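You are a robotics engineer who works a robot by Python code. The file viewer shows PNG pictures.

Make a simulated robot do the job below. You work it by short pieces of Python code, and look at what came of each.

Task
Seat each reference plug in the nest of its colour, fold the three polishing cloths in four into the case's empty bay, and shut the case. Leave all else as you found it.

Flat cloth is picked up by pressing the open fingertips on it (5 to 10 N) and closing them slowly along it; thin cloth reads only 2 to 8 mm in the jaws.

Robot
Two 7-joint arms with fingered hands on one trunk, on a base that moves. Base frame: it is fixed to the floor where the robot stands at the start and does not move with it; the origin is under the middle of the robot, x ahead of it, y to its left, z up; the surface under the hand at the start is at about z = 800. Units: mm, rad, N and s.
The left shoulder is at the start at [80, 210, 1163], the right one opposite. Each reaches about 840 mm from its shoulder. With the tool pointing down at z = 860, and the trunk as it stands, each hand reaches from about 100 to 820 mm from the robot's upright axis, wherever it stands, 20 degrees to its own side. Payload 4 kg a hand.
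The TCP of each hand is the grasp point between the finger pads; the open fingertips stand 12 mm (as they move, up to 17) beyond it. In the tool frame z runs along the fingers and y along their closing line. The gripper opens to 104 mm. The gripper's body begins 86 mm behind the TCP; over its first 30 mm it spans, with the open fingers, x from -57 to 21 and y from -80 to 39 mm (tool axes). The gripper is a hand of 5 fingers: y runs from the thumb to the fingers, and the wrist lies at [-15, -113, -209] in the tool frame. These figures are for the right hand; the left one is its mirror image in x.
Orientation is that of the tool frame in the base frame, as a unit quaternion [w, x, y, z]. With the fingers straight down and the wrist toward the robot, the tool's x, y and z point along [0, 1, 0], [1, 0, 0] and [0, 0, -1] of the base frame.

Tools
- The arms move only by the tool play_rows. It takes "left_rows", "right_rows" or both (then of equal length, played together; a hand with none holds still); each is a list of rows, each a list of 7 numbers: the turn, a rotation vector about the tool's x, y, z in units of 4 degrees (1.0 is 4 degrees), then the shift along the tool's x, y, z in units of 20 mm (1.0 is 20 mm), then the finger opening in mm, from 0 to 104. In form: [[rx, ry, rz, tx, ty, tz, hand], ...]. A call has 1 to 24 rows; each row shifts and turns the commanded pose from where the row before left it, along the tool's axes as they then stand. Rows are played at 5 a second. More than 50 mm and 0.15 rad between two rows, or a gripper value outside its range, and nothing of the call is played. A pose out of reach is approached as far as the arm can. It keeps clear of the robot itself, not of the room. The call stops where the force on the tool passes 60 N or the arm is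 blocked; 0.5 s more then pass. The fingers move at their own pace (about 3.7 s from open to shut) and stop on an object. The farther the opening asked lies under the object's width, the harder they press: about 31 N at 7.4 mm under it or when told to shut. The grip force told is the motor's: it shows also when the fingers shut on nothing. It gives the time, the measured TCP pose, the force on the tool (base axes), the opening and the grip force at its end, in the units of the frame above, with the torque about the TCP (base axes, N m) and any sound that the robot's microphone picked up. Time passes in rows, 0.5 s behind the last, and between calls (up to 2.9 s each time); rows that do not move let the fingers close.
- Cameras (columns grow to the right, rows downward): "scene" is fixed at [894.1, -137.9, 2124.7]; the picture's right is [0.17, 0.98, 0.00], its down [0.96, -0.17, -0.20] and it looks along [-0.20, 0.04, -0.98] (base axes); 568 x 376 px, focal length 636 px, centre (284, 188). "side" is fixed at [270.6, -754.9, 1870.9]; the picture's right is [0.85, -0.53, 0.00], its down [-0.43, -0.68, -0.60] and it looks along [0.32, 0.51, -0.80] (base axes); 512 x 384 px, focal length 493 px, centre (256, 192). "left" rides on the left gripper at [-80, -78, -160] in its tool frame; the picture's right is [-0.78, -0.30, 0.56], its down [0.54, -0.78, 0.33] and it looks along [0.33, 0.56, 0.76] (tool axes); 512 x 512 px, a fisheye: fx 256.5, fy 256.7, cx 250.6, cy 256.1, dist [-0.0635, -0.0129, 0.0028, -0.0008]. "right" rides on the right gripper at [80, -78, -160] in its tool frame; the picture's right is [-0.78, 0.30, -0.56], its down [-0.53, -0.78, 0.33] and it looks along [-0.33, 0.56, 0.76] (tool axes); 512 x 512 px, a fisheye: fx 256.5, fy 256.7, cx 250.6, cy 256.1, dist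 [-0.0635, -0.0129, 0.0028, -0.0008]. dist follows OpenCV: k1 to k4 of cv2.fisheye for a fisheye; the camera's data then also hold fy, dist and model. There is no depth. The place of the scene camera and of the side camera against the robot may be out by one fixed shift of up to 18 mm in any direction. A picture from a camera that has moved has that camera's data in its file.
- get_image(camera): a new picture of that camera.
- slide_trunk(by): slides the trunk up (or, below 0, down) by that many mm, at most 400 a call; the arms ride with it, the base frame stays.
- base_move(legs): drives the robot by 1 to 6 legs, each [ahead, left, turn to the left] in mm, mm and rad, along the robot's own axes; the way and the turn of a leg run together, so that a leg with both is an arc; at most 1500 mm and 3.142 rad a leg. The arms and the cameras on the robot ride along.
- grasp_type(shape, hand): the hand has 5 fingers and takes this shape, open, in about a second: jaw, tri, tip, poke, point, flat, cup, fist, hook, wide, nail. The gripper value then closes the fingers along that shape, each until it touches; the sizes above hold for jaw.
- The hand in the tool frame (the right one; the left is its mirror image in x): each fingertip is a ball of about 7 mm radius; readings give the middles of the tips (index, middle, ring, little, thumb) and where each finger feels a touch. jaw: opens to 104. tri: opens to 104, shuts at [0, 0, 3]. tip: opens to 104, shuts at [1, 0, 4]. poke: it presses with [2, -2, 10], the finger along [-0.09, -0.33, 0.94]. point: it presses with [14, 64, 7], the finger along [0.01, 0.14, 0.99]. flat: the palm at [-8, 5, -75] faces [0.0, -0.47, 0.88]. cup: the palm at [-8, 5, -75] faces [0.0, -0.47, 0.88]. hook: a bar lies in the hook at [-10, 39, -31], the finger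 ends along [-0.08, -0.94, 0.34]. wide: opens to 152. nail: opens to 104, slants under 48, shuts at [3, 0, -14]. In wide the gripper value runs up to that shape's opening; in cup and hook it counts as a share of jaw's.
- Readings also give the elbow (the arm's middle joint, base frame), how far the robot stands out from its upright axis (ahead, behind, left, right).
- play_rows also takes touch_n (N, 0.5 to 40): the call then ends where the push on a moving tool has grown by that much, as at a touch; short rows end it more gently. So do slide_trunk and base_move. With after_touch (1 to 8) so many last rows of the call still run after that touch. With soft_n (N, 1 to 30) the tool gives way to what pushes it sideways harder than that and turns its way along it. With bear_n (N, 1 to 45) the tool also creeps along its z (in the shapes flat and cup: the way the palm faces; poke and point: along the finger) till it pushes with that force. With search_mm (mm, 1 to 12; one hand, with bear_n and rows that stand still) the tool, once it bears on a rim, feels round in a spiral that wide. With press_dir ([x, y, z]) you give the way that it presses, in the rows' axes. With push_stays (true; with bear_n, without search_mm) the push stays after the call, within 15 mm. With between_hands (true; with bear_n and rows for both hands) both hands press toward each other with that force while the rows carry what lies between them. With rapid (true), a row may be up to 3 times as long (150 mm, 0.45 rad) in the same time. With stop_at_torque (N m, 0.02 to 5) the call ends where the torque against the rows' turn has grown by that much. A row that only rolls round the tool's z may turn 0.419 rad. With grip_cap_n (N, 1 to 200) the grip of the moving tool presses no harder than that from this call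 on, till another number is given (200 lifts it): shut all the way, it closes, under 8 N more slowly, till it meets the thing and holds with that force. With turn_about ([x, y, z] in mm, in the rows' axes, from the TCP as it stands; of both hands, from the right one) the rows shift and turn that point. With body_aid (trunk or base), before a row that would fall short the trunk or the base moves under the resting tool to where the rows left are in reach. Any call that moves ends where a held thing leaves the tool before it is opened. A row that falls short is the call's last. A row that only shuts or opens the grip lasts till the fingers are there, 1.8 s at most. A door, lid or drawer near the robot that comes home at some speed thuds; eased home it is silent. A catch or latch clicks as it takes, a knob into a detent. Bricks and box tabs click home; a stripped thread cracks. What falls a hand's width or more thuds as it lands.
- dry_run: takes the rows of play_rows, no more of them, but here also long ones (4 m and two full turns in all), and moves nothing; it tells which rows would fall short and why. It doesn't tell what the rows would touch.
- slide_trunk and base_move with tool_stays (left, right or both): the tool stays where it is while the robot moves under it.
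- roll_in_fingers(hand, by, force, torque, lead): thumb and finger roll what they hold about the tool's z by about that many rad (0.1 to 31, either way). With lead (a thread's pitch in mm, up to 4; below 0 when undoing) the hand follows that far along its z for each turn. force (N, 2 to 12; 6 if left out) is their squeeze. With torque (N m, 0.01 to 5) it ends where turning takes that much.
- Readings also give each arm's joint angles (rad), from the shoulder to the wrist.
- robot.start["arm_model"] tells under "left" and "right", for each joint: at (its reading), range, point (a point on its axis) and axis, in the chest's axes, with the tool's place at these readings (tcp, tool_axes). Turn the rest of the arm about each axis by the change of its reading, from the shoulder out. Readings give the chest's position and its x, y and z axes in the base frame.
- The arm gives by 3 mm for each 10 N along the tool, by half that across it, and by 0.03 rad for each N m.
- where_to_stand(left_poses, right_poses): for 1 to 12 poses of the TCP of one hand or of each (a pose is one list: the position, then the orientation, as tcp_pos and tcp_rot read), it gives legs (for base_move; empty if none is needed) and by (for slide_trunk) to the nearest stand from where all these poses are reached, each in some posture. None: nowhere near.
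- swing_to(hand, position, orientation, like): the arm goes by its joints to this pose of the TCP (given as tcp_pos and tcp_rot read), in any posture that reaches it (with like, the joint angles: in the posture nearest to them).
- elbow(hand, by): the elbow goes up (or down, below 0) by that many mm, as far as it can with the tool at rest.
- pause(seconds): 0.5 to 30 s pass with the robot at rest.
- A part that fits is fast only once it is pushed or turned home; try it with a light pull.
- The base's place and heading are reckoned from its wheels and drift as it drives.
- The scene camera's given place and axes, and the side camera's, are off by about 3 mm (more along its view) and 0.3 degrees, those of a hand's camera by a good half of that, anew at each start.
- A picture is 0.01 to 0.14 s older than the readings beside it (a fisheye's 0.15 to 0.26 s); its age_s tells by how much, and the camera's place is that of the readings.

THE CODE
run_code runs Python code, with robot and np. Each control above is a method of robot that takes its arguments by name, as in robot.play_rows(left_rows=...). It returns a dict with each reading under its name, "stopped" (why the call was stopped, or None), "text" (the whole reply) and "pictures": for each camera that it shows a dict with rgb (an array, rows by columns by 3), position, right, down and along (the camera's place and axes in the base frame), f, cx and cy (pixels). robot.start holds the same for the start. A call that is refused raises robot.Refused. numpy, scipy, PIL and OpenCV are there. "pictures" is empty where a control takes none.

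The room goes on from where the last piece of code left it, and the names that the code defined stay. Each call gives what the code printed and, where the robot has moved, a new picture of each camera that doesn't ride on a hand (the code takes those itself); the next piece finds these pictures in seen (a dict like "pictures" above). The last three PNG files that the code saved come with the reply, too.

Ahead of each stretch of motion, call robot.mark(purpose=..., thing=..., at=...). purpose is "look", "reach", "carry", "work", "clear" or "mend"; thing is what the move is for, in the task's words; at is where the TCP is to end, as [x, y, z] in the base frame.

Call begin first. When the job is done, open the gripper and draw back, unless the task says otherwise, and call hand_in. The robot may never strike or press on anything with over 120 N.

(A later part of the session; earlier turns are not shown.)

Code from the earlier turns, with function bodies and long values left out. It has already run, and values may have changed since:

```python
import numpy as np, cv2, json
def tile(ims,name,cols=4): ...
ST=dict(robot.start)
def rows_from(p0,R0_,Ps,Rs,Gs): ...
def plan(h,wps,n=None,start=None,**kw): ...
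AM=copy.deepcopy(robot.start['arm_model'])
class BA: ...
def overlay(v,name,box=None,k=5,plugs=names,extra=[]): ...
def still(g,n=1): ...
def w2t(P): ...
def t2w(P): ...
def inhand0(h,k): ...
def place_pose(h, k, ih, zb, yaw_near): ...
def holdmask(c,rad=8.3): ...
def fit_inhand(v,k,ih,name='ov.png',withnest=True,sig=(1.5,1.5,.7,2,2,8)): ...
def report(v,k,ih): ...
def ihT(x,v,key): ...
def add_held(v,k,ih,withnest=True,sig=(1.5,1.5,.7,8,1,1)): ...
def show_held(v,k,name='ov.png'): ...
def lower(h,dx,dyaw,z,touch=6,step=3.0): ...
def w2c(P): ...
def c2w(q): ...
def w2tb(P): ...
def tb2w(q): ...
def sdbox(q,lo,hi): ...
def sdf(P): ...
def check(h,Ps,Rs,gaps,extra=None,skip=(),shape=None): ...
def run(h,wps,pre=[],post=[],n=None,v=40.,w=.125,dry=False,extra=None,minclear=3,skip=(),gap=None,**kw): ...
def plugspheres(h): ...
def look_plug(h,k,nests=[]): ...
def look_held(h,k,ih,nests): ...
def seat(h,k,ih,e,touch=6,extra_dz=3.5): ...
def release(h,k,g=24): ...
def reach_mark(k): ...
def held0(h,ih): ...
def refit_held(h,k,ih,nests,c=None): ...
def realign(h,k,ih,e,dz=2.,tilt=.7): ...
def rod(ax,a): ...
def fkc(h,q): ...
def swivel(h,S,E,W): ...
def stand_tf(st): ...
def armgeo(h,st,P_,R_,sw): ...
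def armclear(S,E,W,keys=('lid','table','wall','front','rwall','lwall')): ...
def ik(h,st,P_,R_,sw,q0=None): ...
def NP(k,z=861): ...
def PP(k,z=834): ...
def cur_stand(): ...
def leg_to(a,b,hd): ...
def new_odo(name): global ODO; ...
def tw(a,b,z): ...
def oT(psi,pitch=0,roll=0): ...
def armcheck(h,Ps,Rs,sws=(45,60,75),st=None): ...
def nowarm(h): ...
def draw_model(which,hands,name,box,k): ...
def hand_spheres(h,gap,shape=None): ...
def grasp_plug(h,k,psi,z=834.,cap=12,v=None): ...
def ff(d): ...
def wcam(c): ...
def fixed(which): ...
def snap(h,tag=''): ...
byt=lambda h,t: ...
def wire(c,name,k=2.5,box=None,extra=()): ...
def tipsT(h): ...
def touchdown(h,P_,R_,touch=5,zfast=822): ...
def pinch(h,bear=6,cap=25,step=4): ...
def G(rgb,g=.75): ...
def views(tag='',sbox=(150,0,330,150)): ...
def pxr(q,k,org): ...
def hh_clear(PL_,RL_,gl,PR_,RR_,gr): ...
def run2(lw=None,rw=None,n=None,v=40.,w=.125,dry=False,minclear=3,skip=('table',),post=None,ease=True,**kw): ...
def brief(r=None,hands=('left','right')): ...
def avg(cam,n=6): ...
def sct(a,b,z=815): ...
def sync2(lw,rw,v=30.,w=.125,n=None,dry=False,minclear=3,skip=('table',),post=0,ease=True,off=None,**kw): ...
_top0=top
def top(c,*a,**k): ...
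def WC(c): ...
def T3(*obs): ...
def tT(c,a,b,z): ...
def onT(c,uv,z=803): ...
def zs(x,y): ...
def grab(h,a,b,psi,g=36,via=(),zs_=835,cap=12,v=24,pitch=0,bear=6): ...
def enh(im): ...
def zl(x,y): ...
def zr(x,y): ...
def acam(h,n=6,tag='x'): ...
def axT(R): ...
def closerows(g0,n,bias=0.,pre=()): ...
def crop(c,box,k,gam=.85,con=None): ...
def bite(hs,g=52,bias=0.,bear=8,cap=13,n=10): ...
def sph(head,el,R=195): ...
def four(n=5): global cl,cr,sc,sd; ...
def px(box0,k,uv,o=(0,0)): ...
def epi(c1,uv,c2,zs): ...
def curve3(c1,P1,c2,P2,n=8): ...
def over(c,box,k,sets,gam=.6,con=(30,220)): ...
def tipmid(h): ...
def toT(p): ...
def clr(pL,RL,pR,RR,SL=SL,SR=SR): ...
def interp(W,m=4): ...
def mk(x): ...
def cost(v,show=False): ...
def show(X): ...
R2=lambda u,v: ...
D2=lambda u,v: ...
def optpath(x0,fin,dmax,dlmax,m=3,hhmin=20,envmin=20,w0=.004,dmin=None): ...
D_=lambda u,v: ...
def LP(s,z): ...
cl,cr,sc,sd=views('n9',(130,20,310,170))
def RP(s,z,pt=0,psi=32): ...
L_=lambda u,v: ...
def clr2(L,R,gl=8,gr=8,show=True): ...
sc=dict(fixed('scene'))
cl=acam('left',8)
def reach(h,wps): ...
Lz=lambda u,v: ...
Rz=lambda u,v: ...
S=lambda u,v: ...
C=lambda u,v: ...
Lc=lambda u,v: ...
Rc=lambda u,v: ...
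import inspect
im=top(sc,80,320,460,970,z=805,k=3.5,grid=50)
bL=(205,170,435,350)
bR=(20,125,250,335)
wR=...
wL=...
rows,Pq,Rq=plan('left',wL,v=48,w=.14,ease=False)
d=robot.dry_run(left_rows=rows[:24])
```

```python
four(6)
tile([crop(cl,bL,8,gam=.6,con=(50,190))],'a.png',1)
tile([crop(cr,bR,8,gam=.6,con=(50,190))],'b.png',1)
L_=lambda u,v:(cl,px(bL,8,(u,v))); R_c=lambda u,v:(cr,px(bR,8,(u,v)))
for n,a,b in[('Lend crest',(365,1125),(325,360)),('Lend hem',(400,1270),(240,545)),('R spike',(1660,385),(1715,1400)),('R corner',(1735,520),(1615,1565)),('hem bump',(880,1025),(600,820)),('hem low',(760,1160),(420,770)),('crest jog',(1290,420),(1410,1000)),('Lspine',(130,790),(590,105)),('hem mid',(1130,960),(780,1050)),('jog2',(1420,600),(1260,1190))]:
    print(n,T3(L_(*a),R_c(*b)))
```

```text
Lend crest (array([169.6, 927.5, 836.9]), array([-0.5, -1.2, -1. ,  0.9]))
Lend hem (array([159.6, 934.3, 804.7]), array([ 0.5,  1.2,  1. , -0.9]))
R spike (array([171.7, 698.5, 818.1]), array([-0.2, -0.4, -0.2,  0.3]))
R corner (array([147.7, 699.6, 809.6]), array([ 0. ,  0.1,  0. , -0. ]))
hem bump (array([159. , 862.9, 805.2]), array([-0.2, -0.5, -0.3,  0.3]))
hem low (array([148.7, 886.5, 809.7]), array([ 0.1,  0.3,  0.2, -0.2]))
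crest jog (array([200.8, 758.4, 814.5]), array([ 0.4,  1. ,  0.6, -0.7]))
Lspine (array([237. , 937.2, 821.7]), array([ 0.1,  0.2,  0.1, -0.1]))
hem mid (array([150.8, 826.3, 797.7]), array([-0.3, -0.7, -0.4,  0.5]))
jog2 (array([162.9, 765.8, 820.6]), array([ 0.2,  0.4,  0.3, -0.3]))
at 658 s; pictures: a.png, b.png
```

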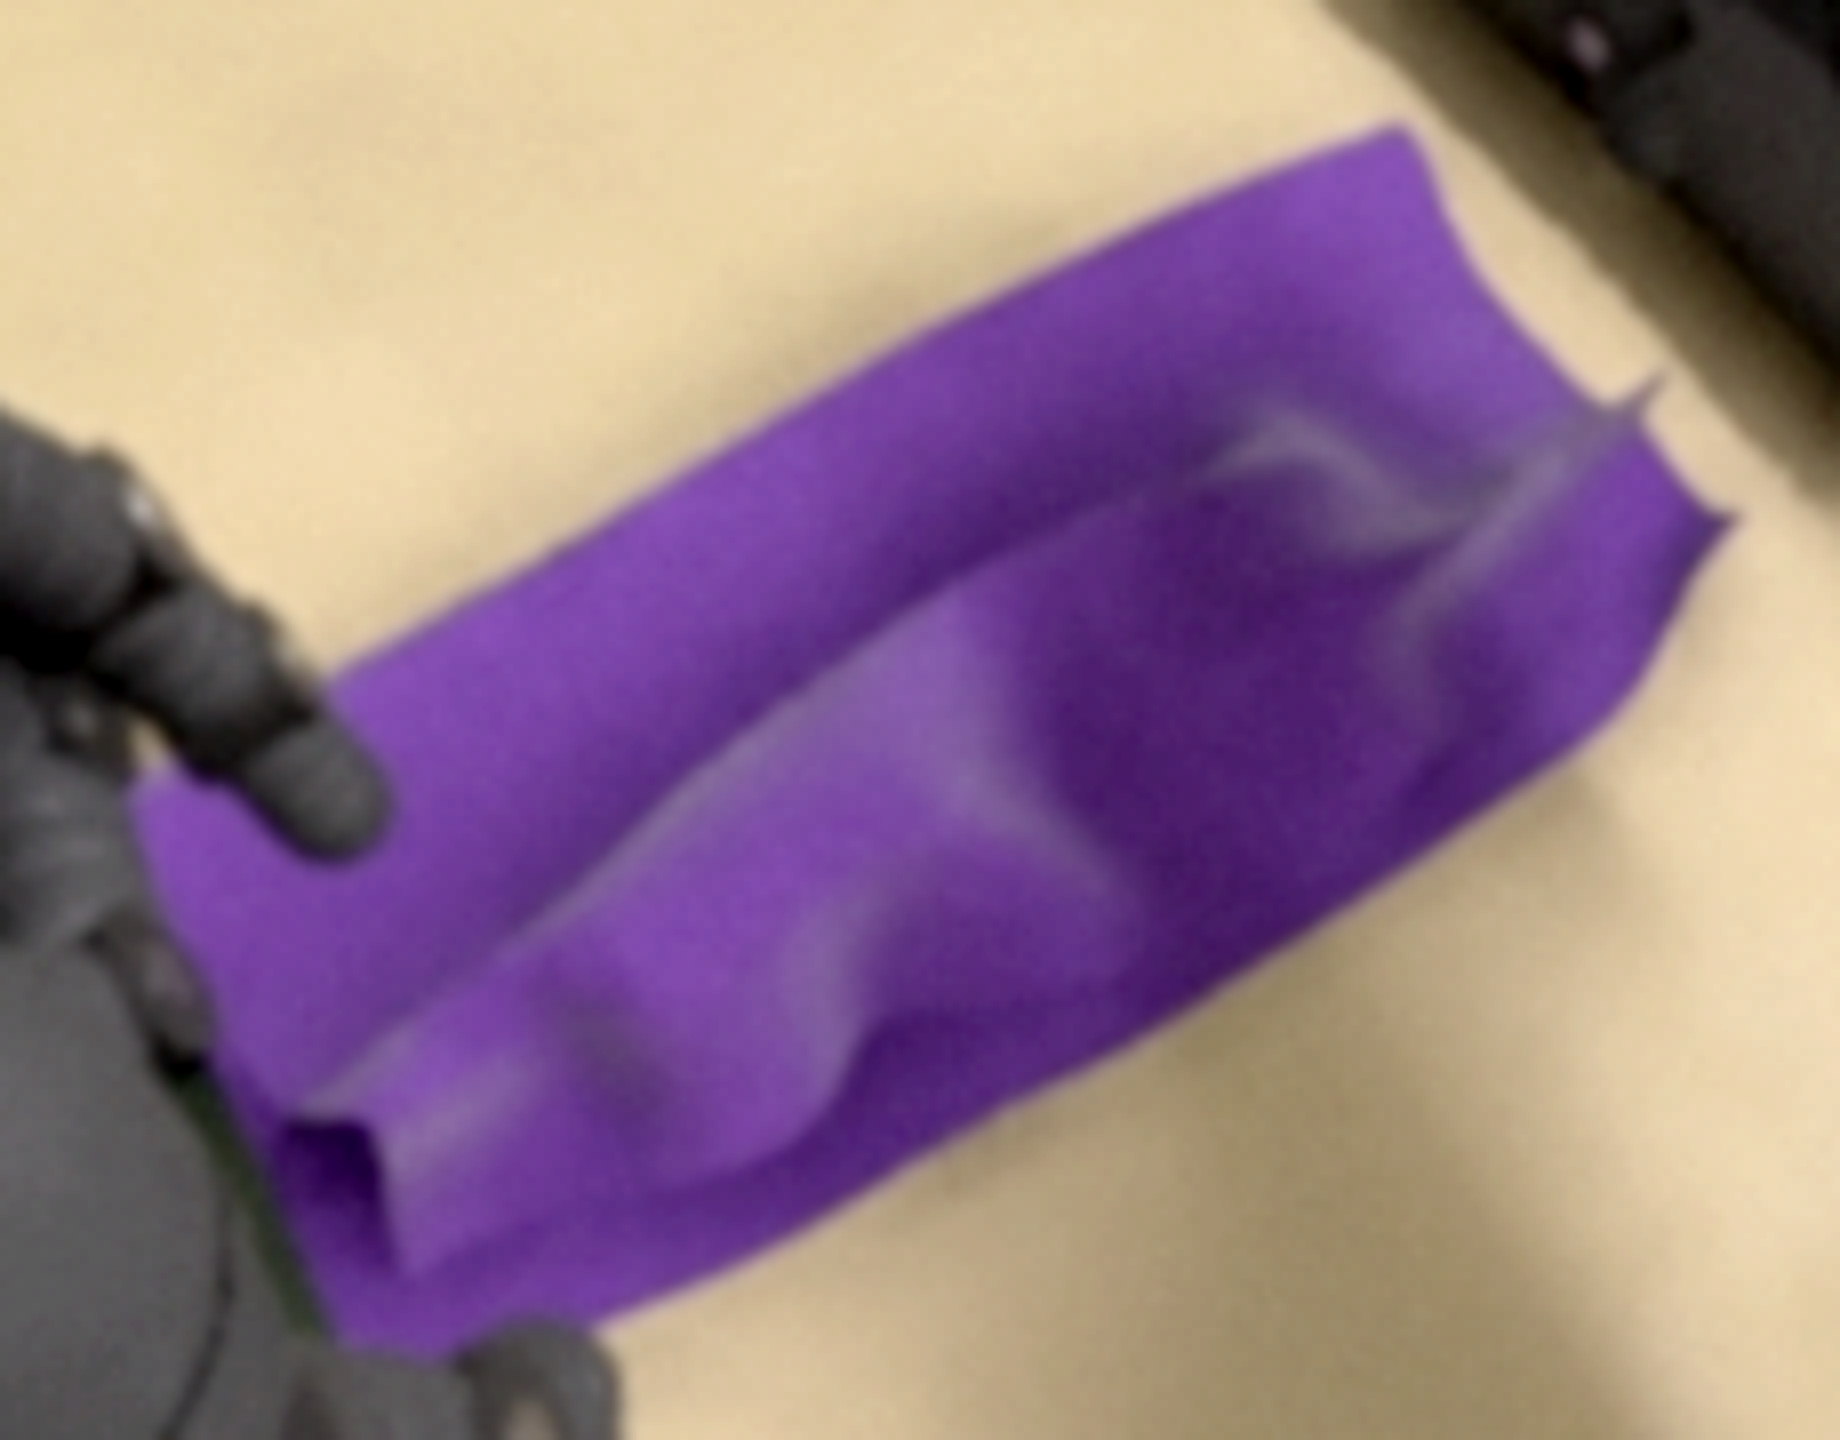

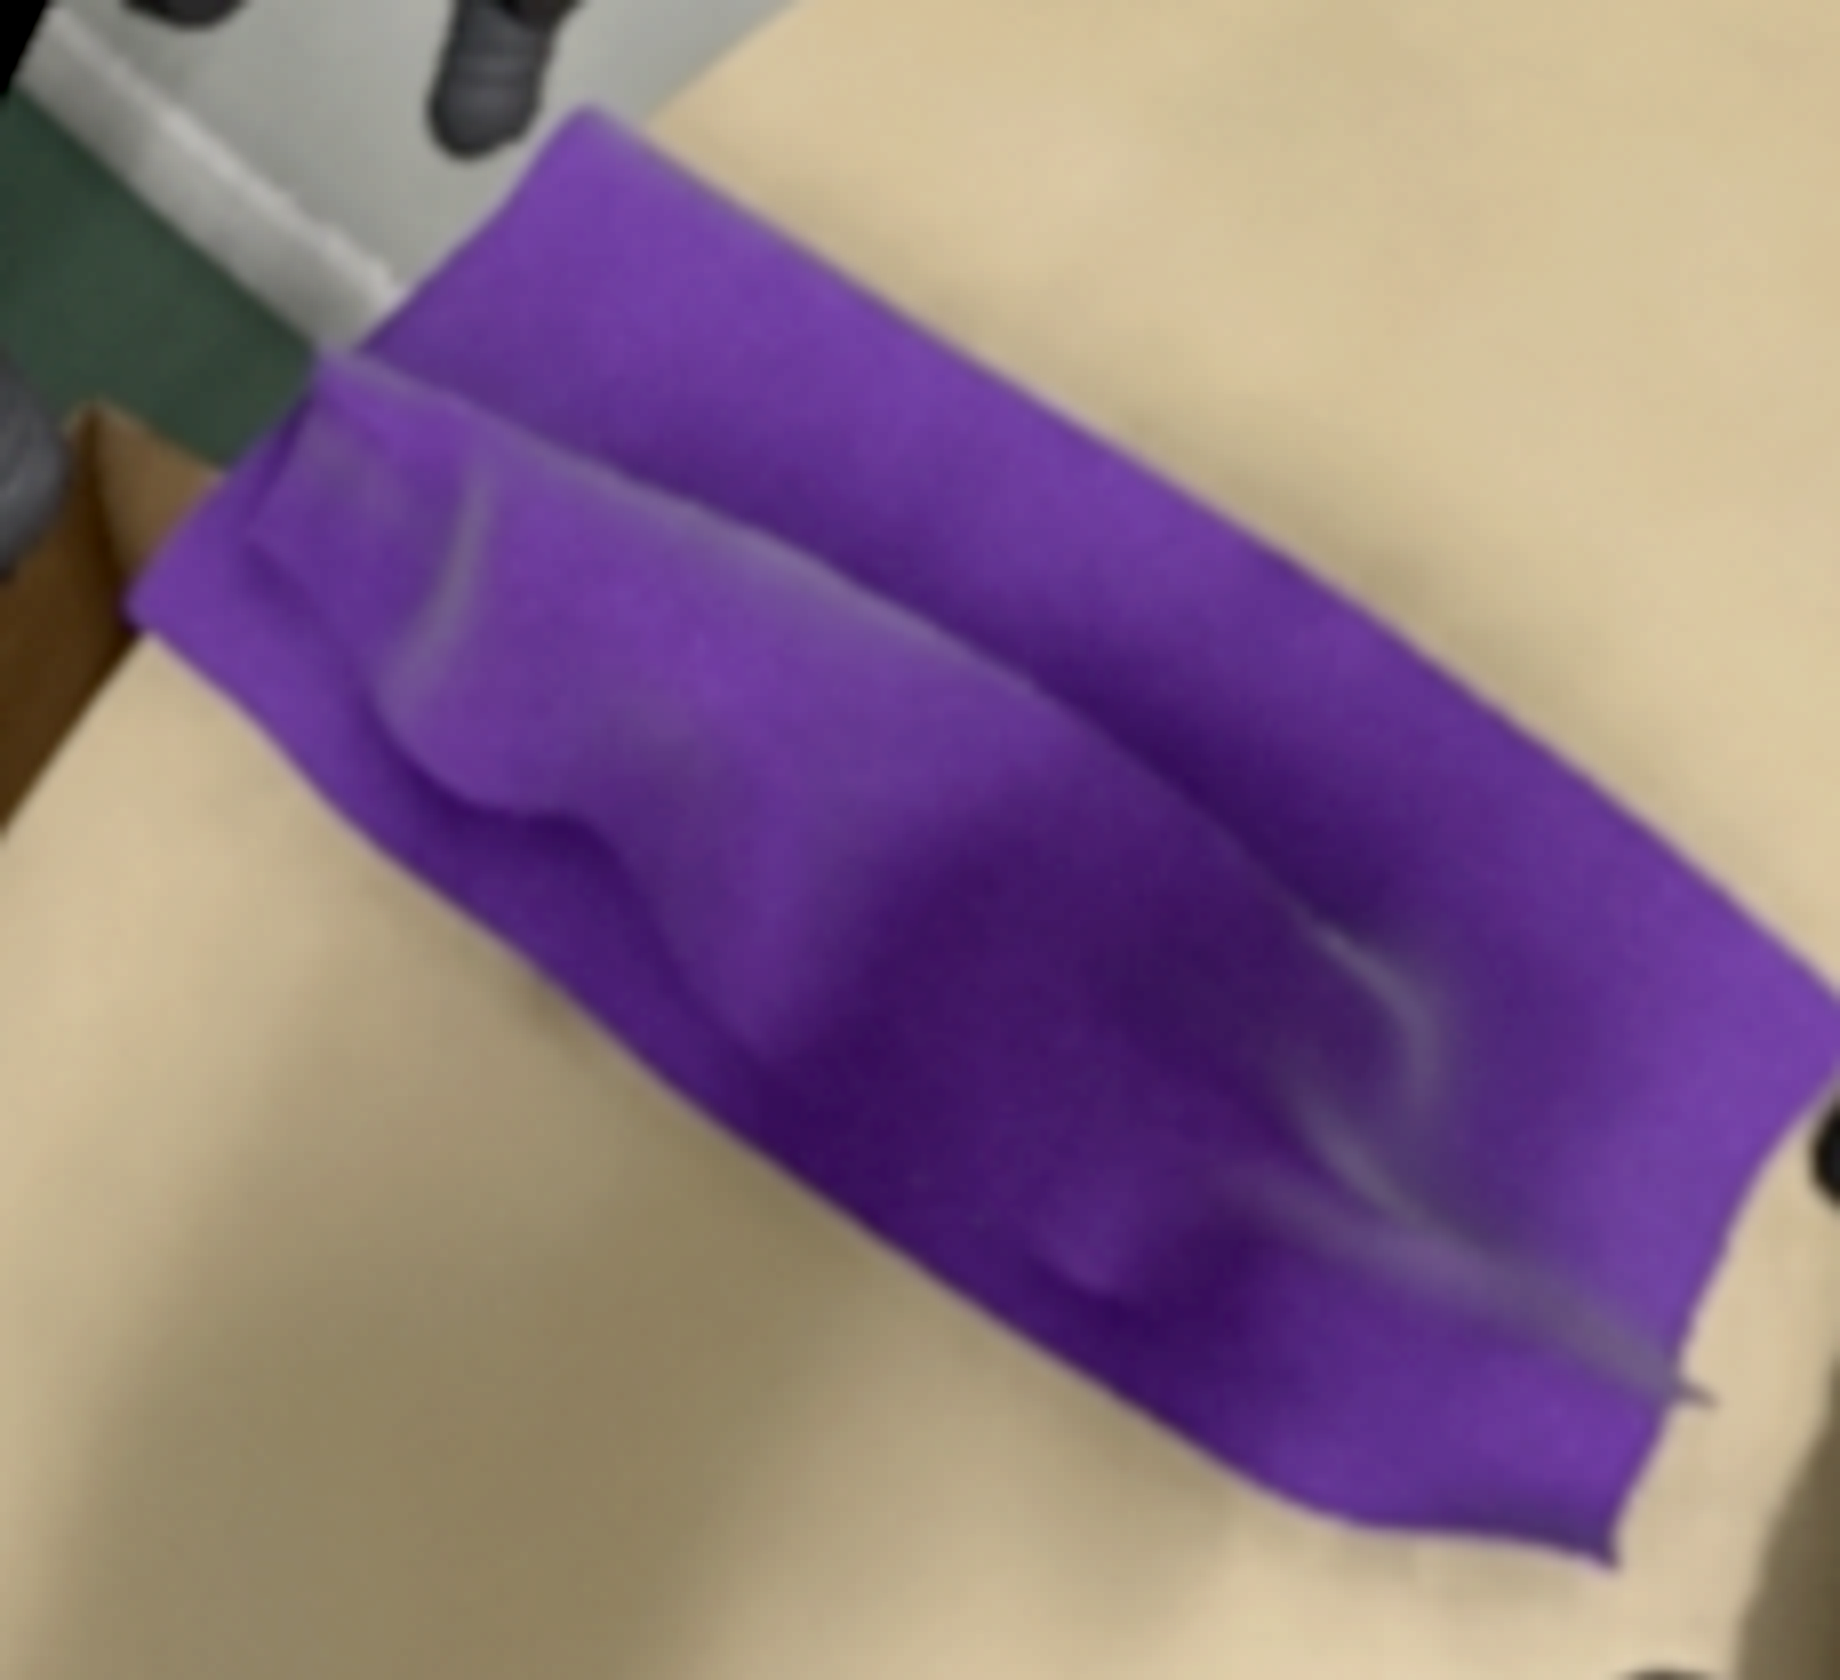

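```python
print('Lhem corner',onT(cr,px(bR,8,(125,605)),802),'Rspine',T3(L_(1400,120),R_c(1850,1020)),onT(cl,px(bL,8,(1400,120)),818))
print('hem',[onT(cr,px(bR,8,p),802) for p in[(380,850),(760,1160),(1000,1320),(1300,1500)]],[onT(cl,px(bL,8,p),802) for p in[(340,1340),(600,1325),(1000,1115),(1400,880),(1630,695)]])
tile([top(cr,110,270,680,960,z=803,k=3.3,grid=20,gam=.6),top(cl,110,270,680,960,z=803,k=3.3,grid=20,gam=.6)],'a.png',1)
rw=[(tw(185,770,880),oT(45),72),(tw(216,815,850),oT(84),72),(tw(218,820,823),oT(88.5,.6),72)]
lw=[(tw(140,945,900),oT(-10,0,-22)),(tw(135,965,912),oT(-13,0,-22)),(tw(133,970,915),oT(-14,0,-22))]
sync2(lw,rw,v=32,w=.125,dry=True)
```

```text
Lhem corner [141.5 945.8 802. ] Rspine (array([236. , 700.1, 820.4]), array([ 0.3,  1.1,  0.7, -0.7])) [239.4 696.8 818. ]
hem [array([139.3, 887. , 802. ]), array([136.7, 820.8, 802. ]), array([136.6, 784.6, 802. ]), array([136.6, 740.1, 802. ])] [array([157. , 945.8, 802. ]), array([142.1, 914.5, 802. ]), array([139.7, 855.2, 802. ]), array([136.2, 787.2, 802. ]), array([137.8, 734.7, 802. ])]
left clear {} arm {74: (239.0, 'table', 0), 89: (239.0, 'table', 0)} Dmax 251
right clear {} arm {-58: (74.0, 'lid', 14), -43: (74.0, 'lid', 14)} Dmax 451
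15 rows; hands apart (55, 0, (-86, -88, -173), (86, -88, -173)) TCP dist 176..196 ['every row is in reach']
at 658 s; pictures: scene, side, a.png
```

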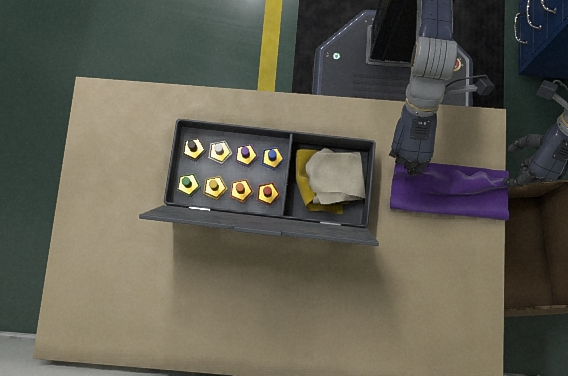

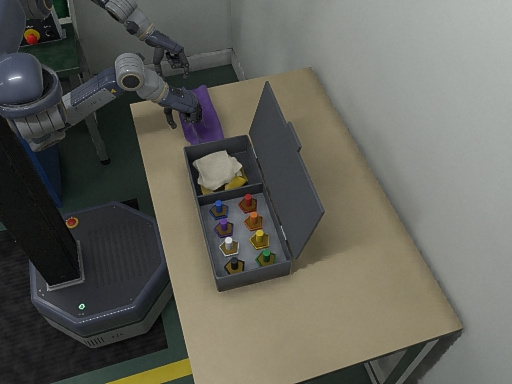

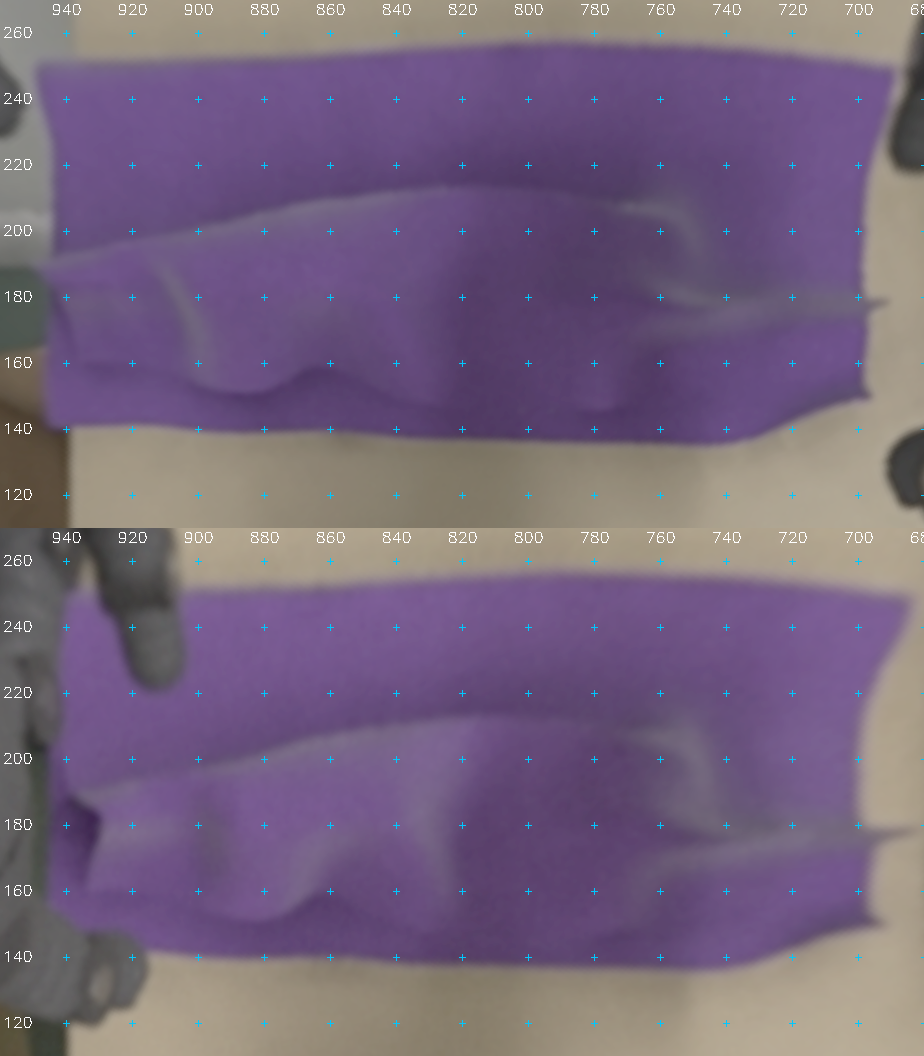

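```python
robot.mark(purpose='reach',thing='purple polishing cloth',at=[float(x) for x in tw(186,821.5,821)])
rw=[(tw(188,772,882),oT(46),72),(tw(217,817,852),oT(84),72),(tw(218,821.5,826),oT(88.5,.6),72),(tw(208,821.5,821.5),oT(88.5,.6),72),(tw(186,821.5,821),oT(88.5,.6),72)]
lw=[(tw(140,945,900),oT(-10,0,-22)),(tw(135,965,912),oT(-13,0,-22)),(tw(133,970,915),oT(-14,0,-22)),(tw(133,970,915),oT(-14,0,-22)),(tw(133,970,915),oT(-14,0,-22))]
r=sync2(lw,rw,v=22,w=.125,post=1)
print(ST['right_joint angles'],ST['right_elbow'],tipsT('right').round(1)[[0,4]])
four(4)
tile([crop(cl,(0,0,512,512),1.8,gam=.7),crop(cr,(0,0,512,512),1.8,gam=.7)],'a.png',2)
tile([top(cr,100,270,680,960,z=803,k=3.3,grid=20,gam=.6),top(cl,100,270,680,960,z=803,k=3.3,grid=20,gam=.6)],'b.png',2)
```

```text
left clear {} arm {74: (239.0, 'table', 0), 89: (239.0, 'table', 0)} Dmax 251
right clear {} arm {-58: (79.0, 'lid', 13), -43: (79.0, 'lid', 13)} Dmax 445
17 rows; hands apart (55, 0, (-86, -88, -173), (86, -88, -173)) TCP dist 175..196 ['every row is in reach']
t 661.4 stopped None []
   left T [133.  969.8 914.5] psi -13.5 F [1.1, -0.2, -1.2] gap 50.8 grip 0.1 sw 105 tips [[-0.1, 32.7, 3.5], [0.3, -35.4, 2.8]]
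   right T [186.6 822.  820.8] psi 88.6 F [0.1, -1.6, 1.1] gap 71.3 grip 0.0 sw -40 tips [[0.3, 42.2, 4.4], [-0.1, -44.0, 3.1]]
[-1.047, 0.757, 1.103, 1.477, -0.009, -1.805, -1.489] [414.0, 264.0, 940.0] [[187.3 864.3 816.8]
 [185.6 778.1 817.3]]
at 661 s; pictures: scene, side, a.png, b.png
```

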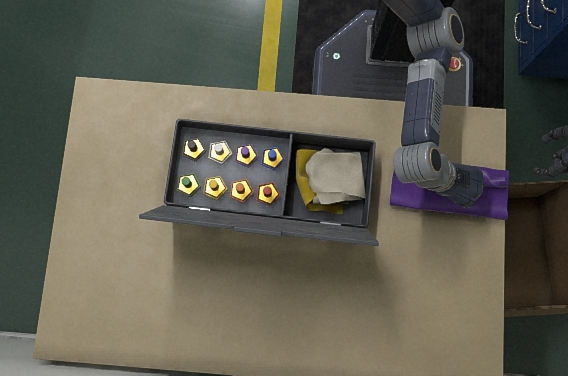

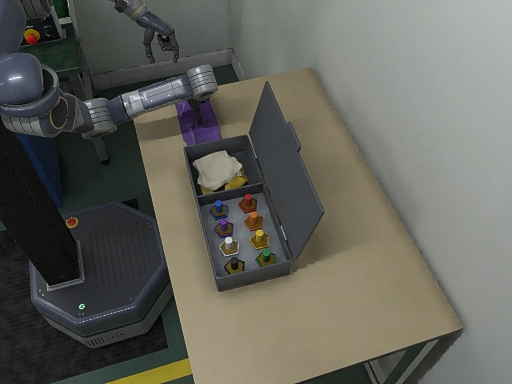

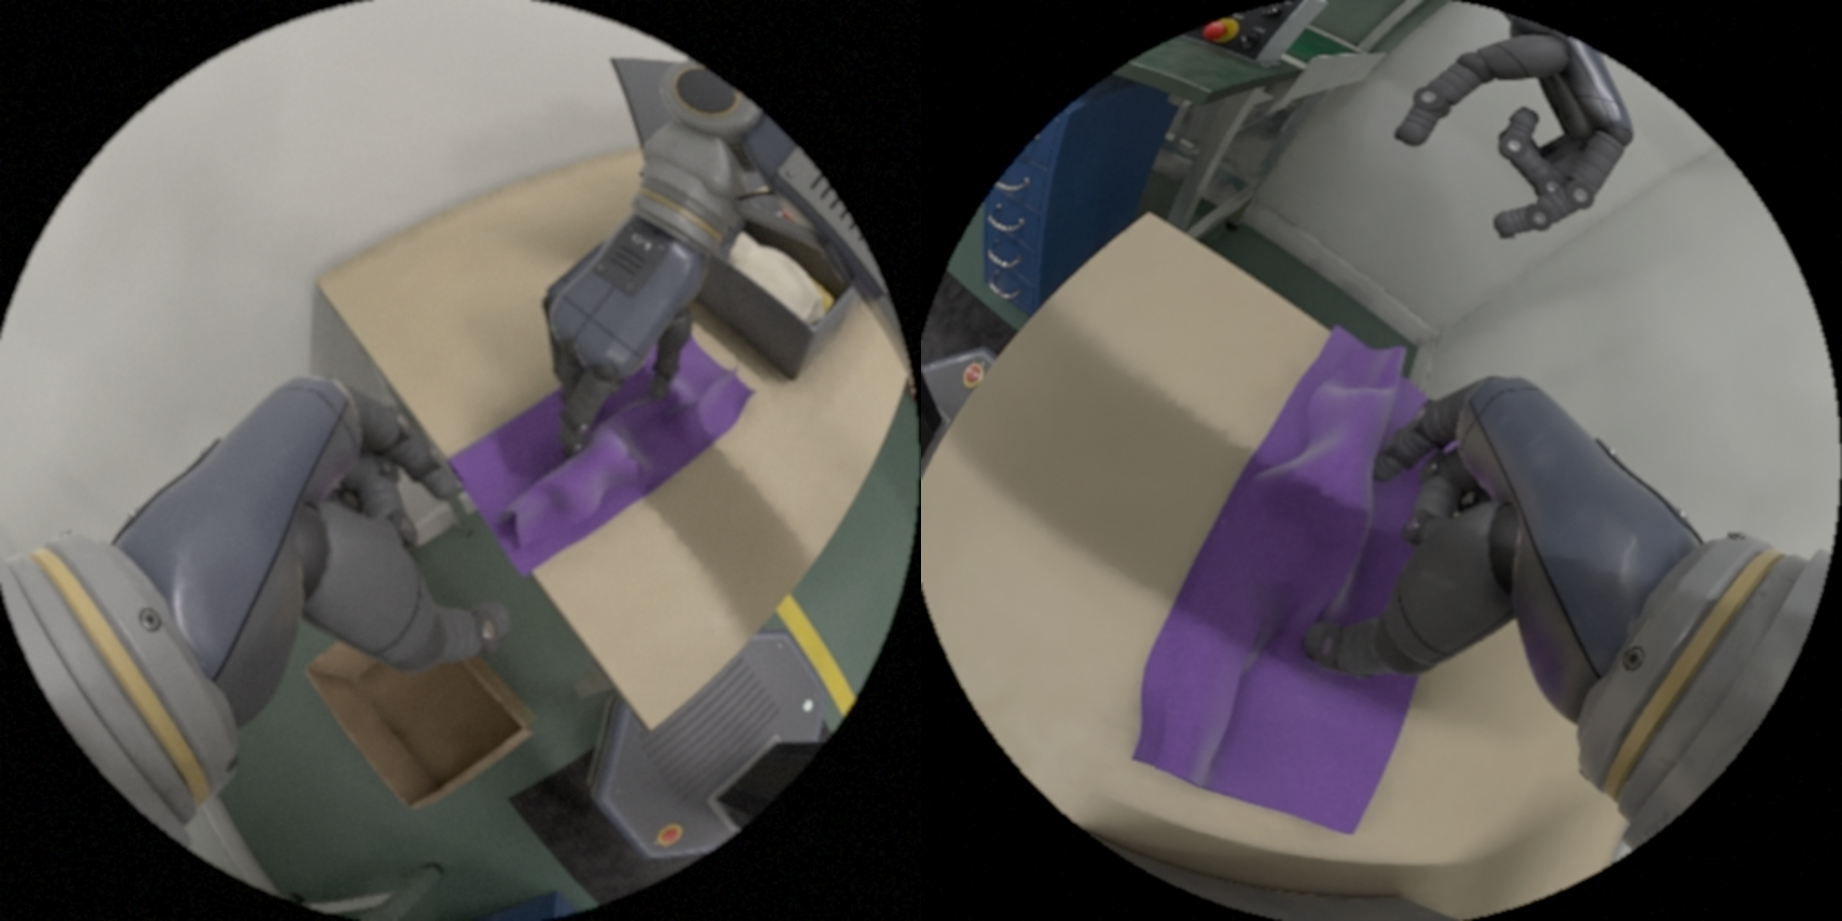

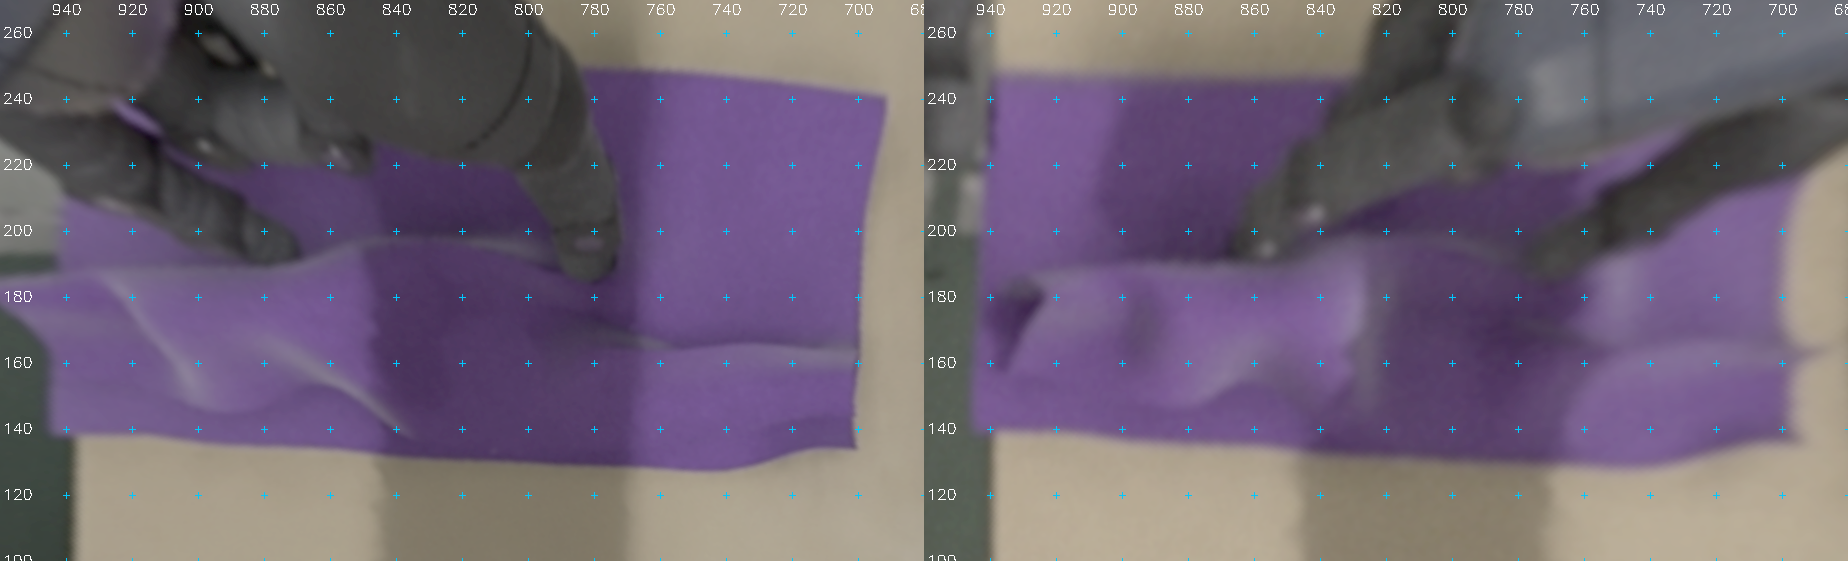

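```python
bL=(235,175,430,330); bR=(105,170,300,470)
tile([crop(cl,bL,9,gam=.6,con=(50,190))],'a.png',1)
tile([crop(cr,bR,6,gam=.6,con=(50,190))],'b.png',1)
print(ST['right_joint angles'],AM['right']['range'])
```

```text
[-1.047, 0.757, 1.103, 1.477, -0.009, -1.805, -1.489] [[-1.8675, 1.8675], [-1.15192, 2.16421], [-2.56563, 2.56563], [0.03491, 2.56563], [-2.86234, 2.86234], [-2.00713, 2.00713], [-3.00197, 3.00197]]
at 661 s; pictures: a.png, b.png
```

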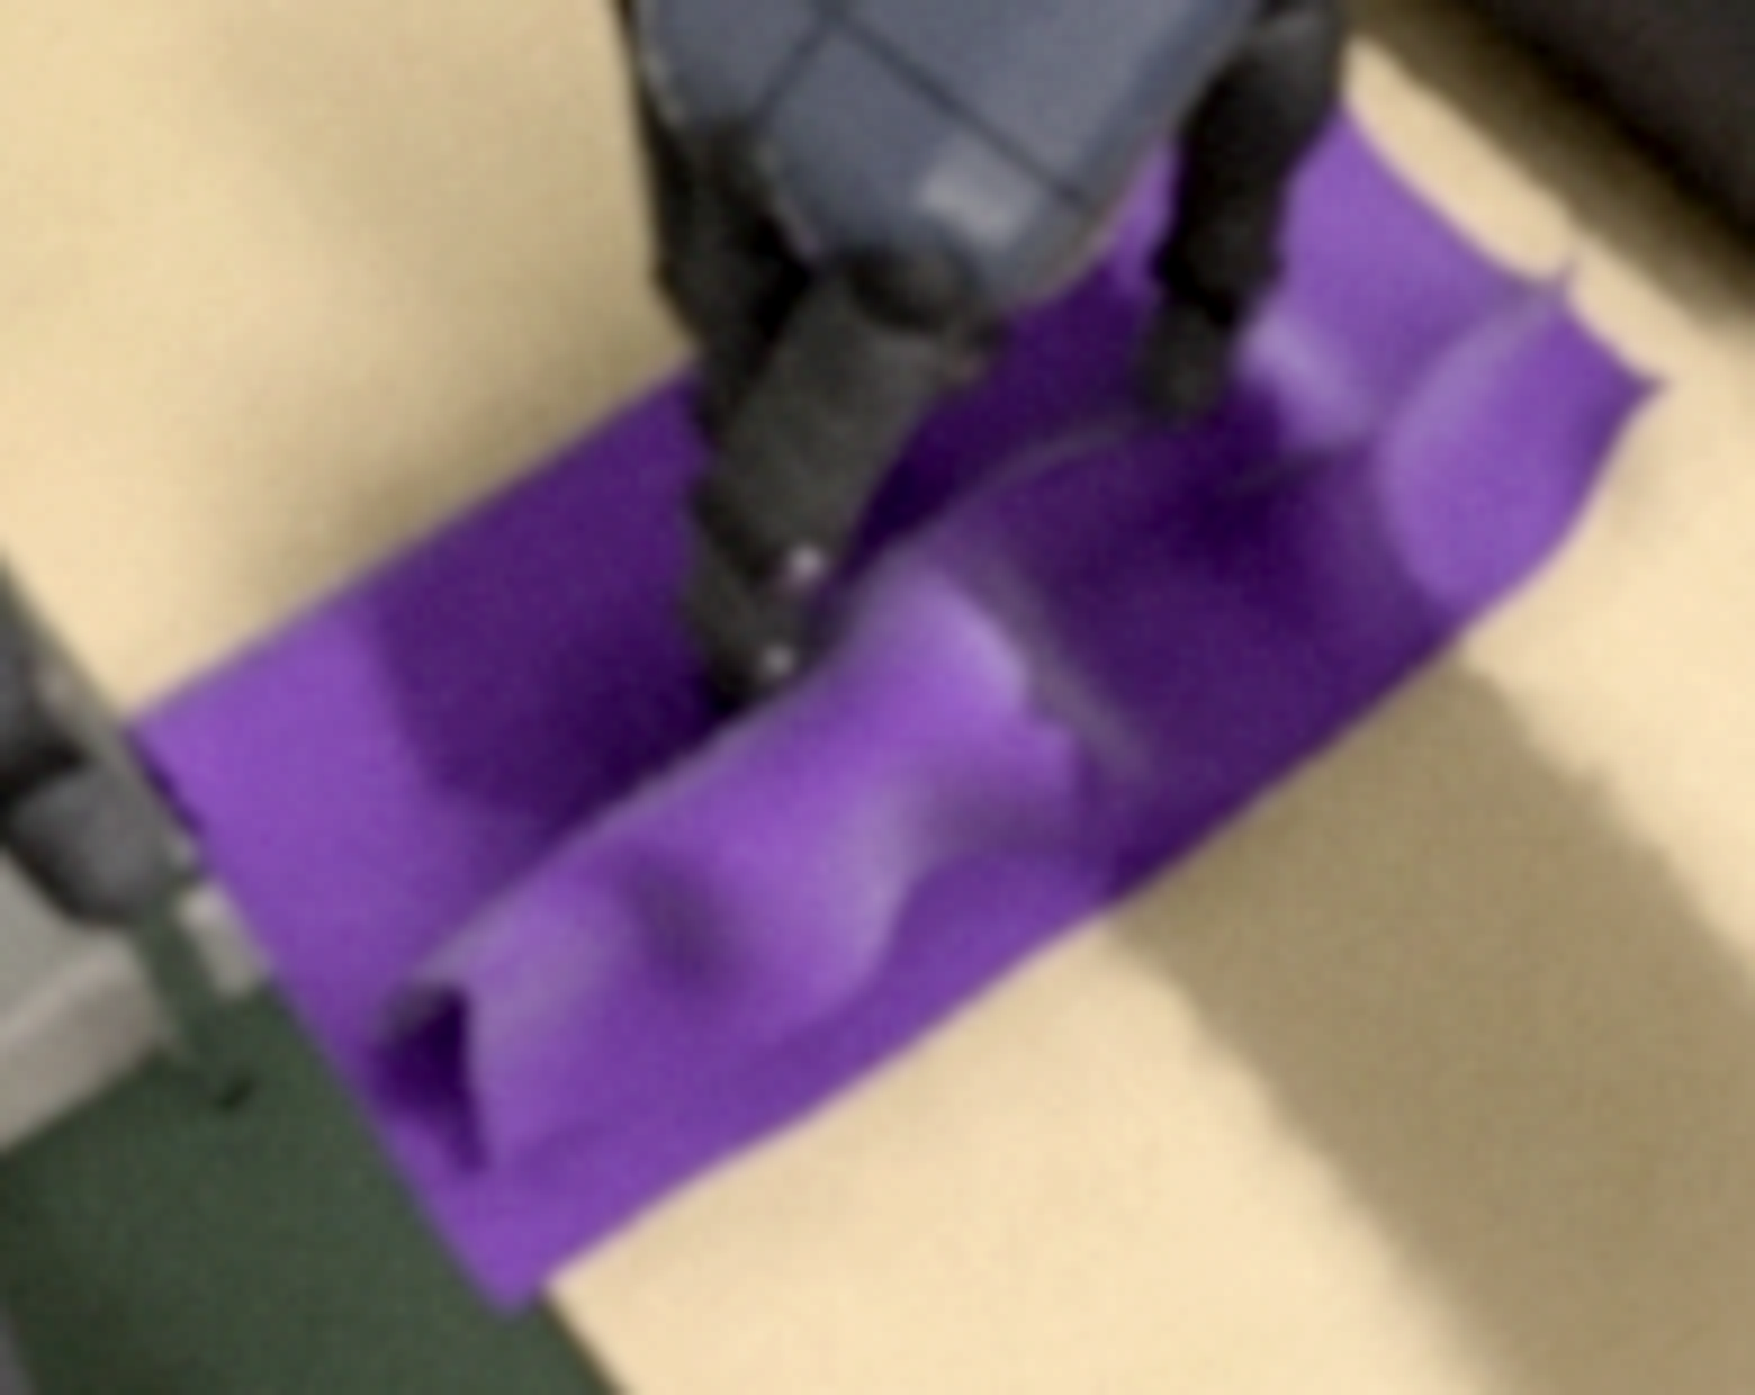

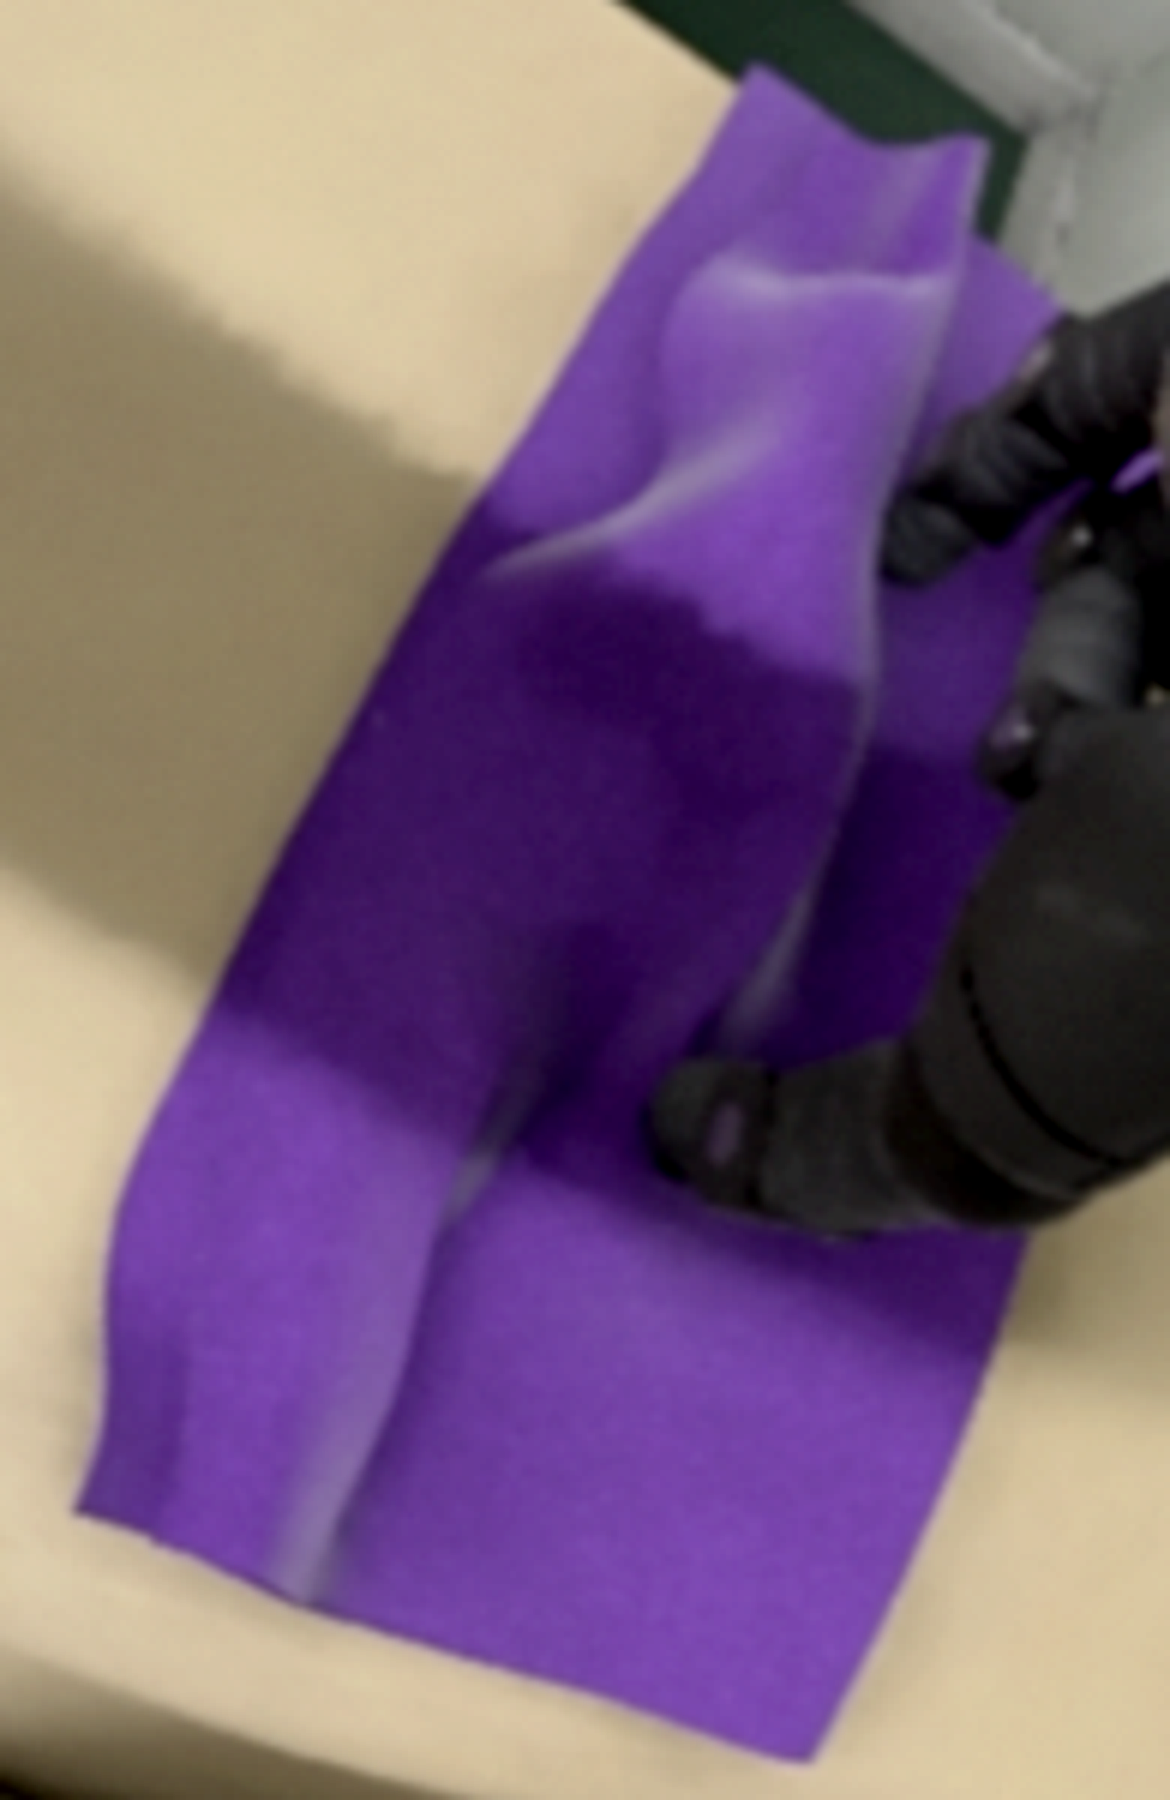

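```python
robot.mark(purpose='work',thing='purple polishing cloth',at=[float(x) for x in tw(186,812,812)])
r=bite('right',g=72,bias=-.3,bear=8,cap=13,n=14)
print({k:ST[k] for k in ST if 'touch' in k}, np.linalg.norm(np.array(ST['right_fingertips'][0])-ST['right_fingertips'][4]))
four(4)
tile([crop(cl,(215,155,450,350),8,gam=.6,con=(50,190))],'a.png',1)
tile([crop(cr,(105,170,330,470),6,gam=.6,con=(50,190))],'b.png',1)
```

```text
t 670.9 stopped None []
   right T [185.6 814.  811.5] psi 88.6 F [-0.4, 2.2, 8.1] gap 9.7 grip 13.1 sw -40 tips [[0.5, 7.8, 3.0], [-0.6, -6.5, 1.1]]
{'right_touch': [[5.3, 7.4, 10.9], None, None, None, [3.4, -10.2, 9.2]], 'left_touch': [[3.0, 8.4, 10.6], None, None, None, [4.1, -9.3, 10.1]]} 14.467549896233296
at 671 s; pictures: scene, side, a.png, b.png
```

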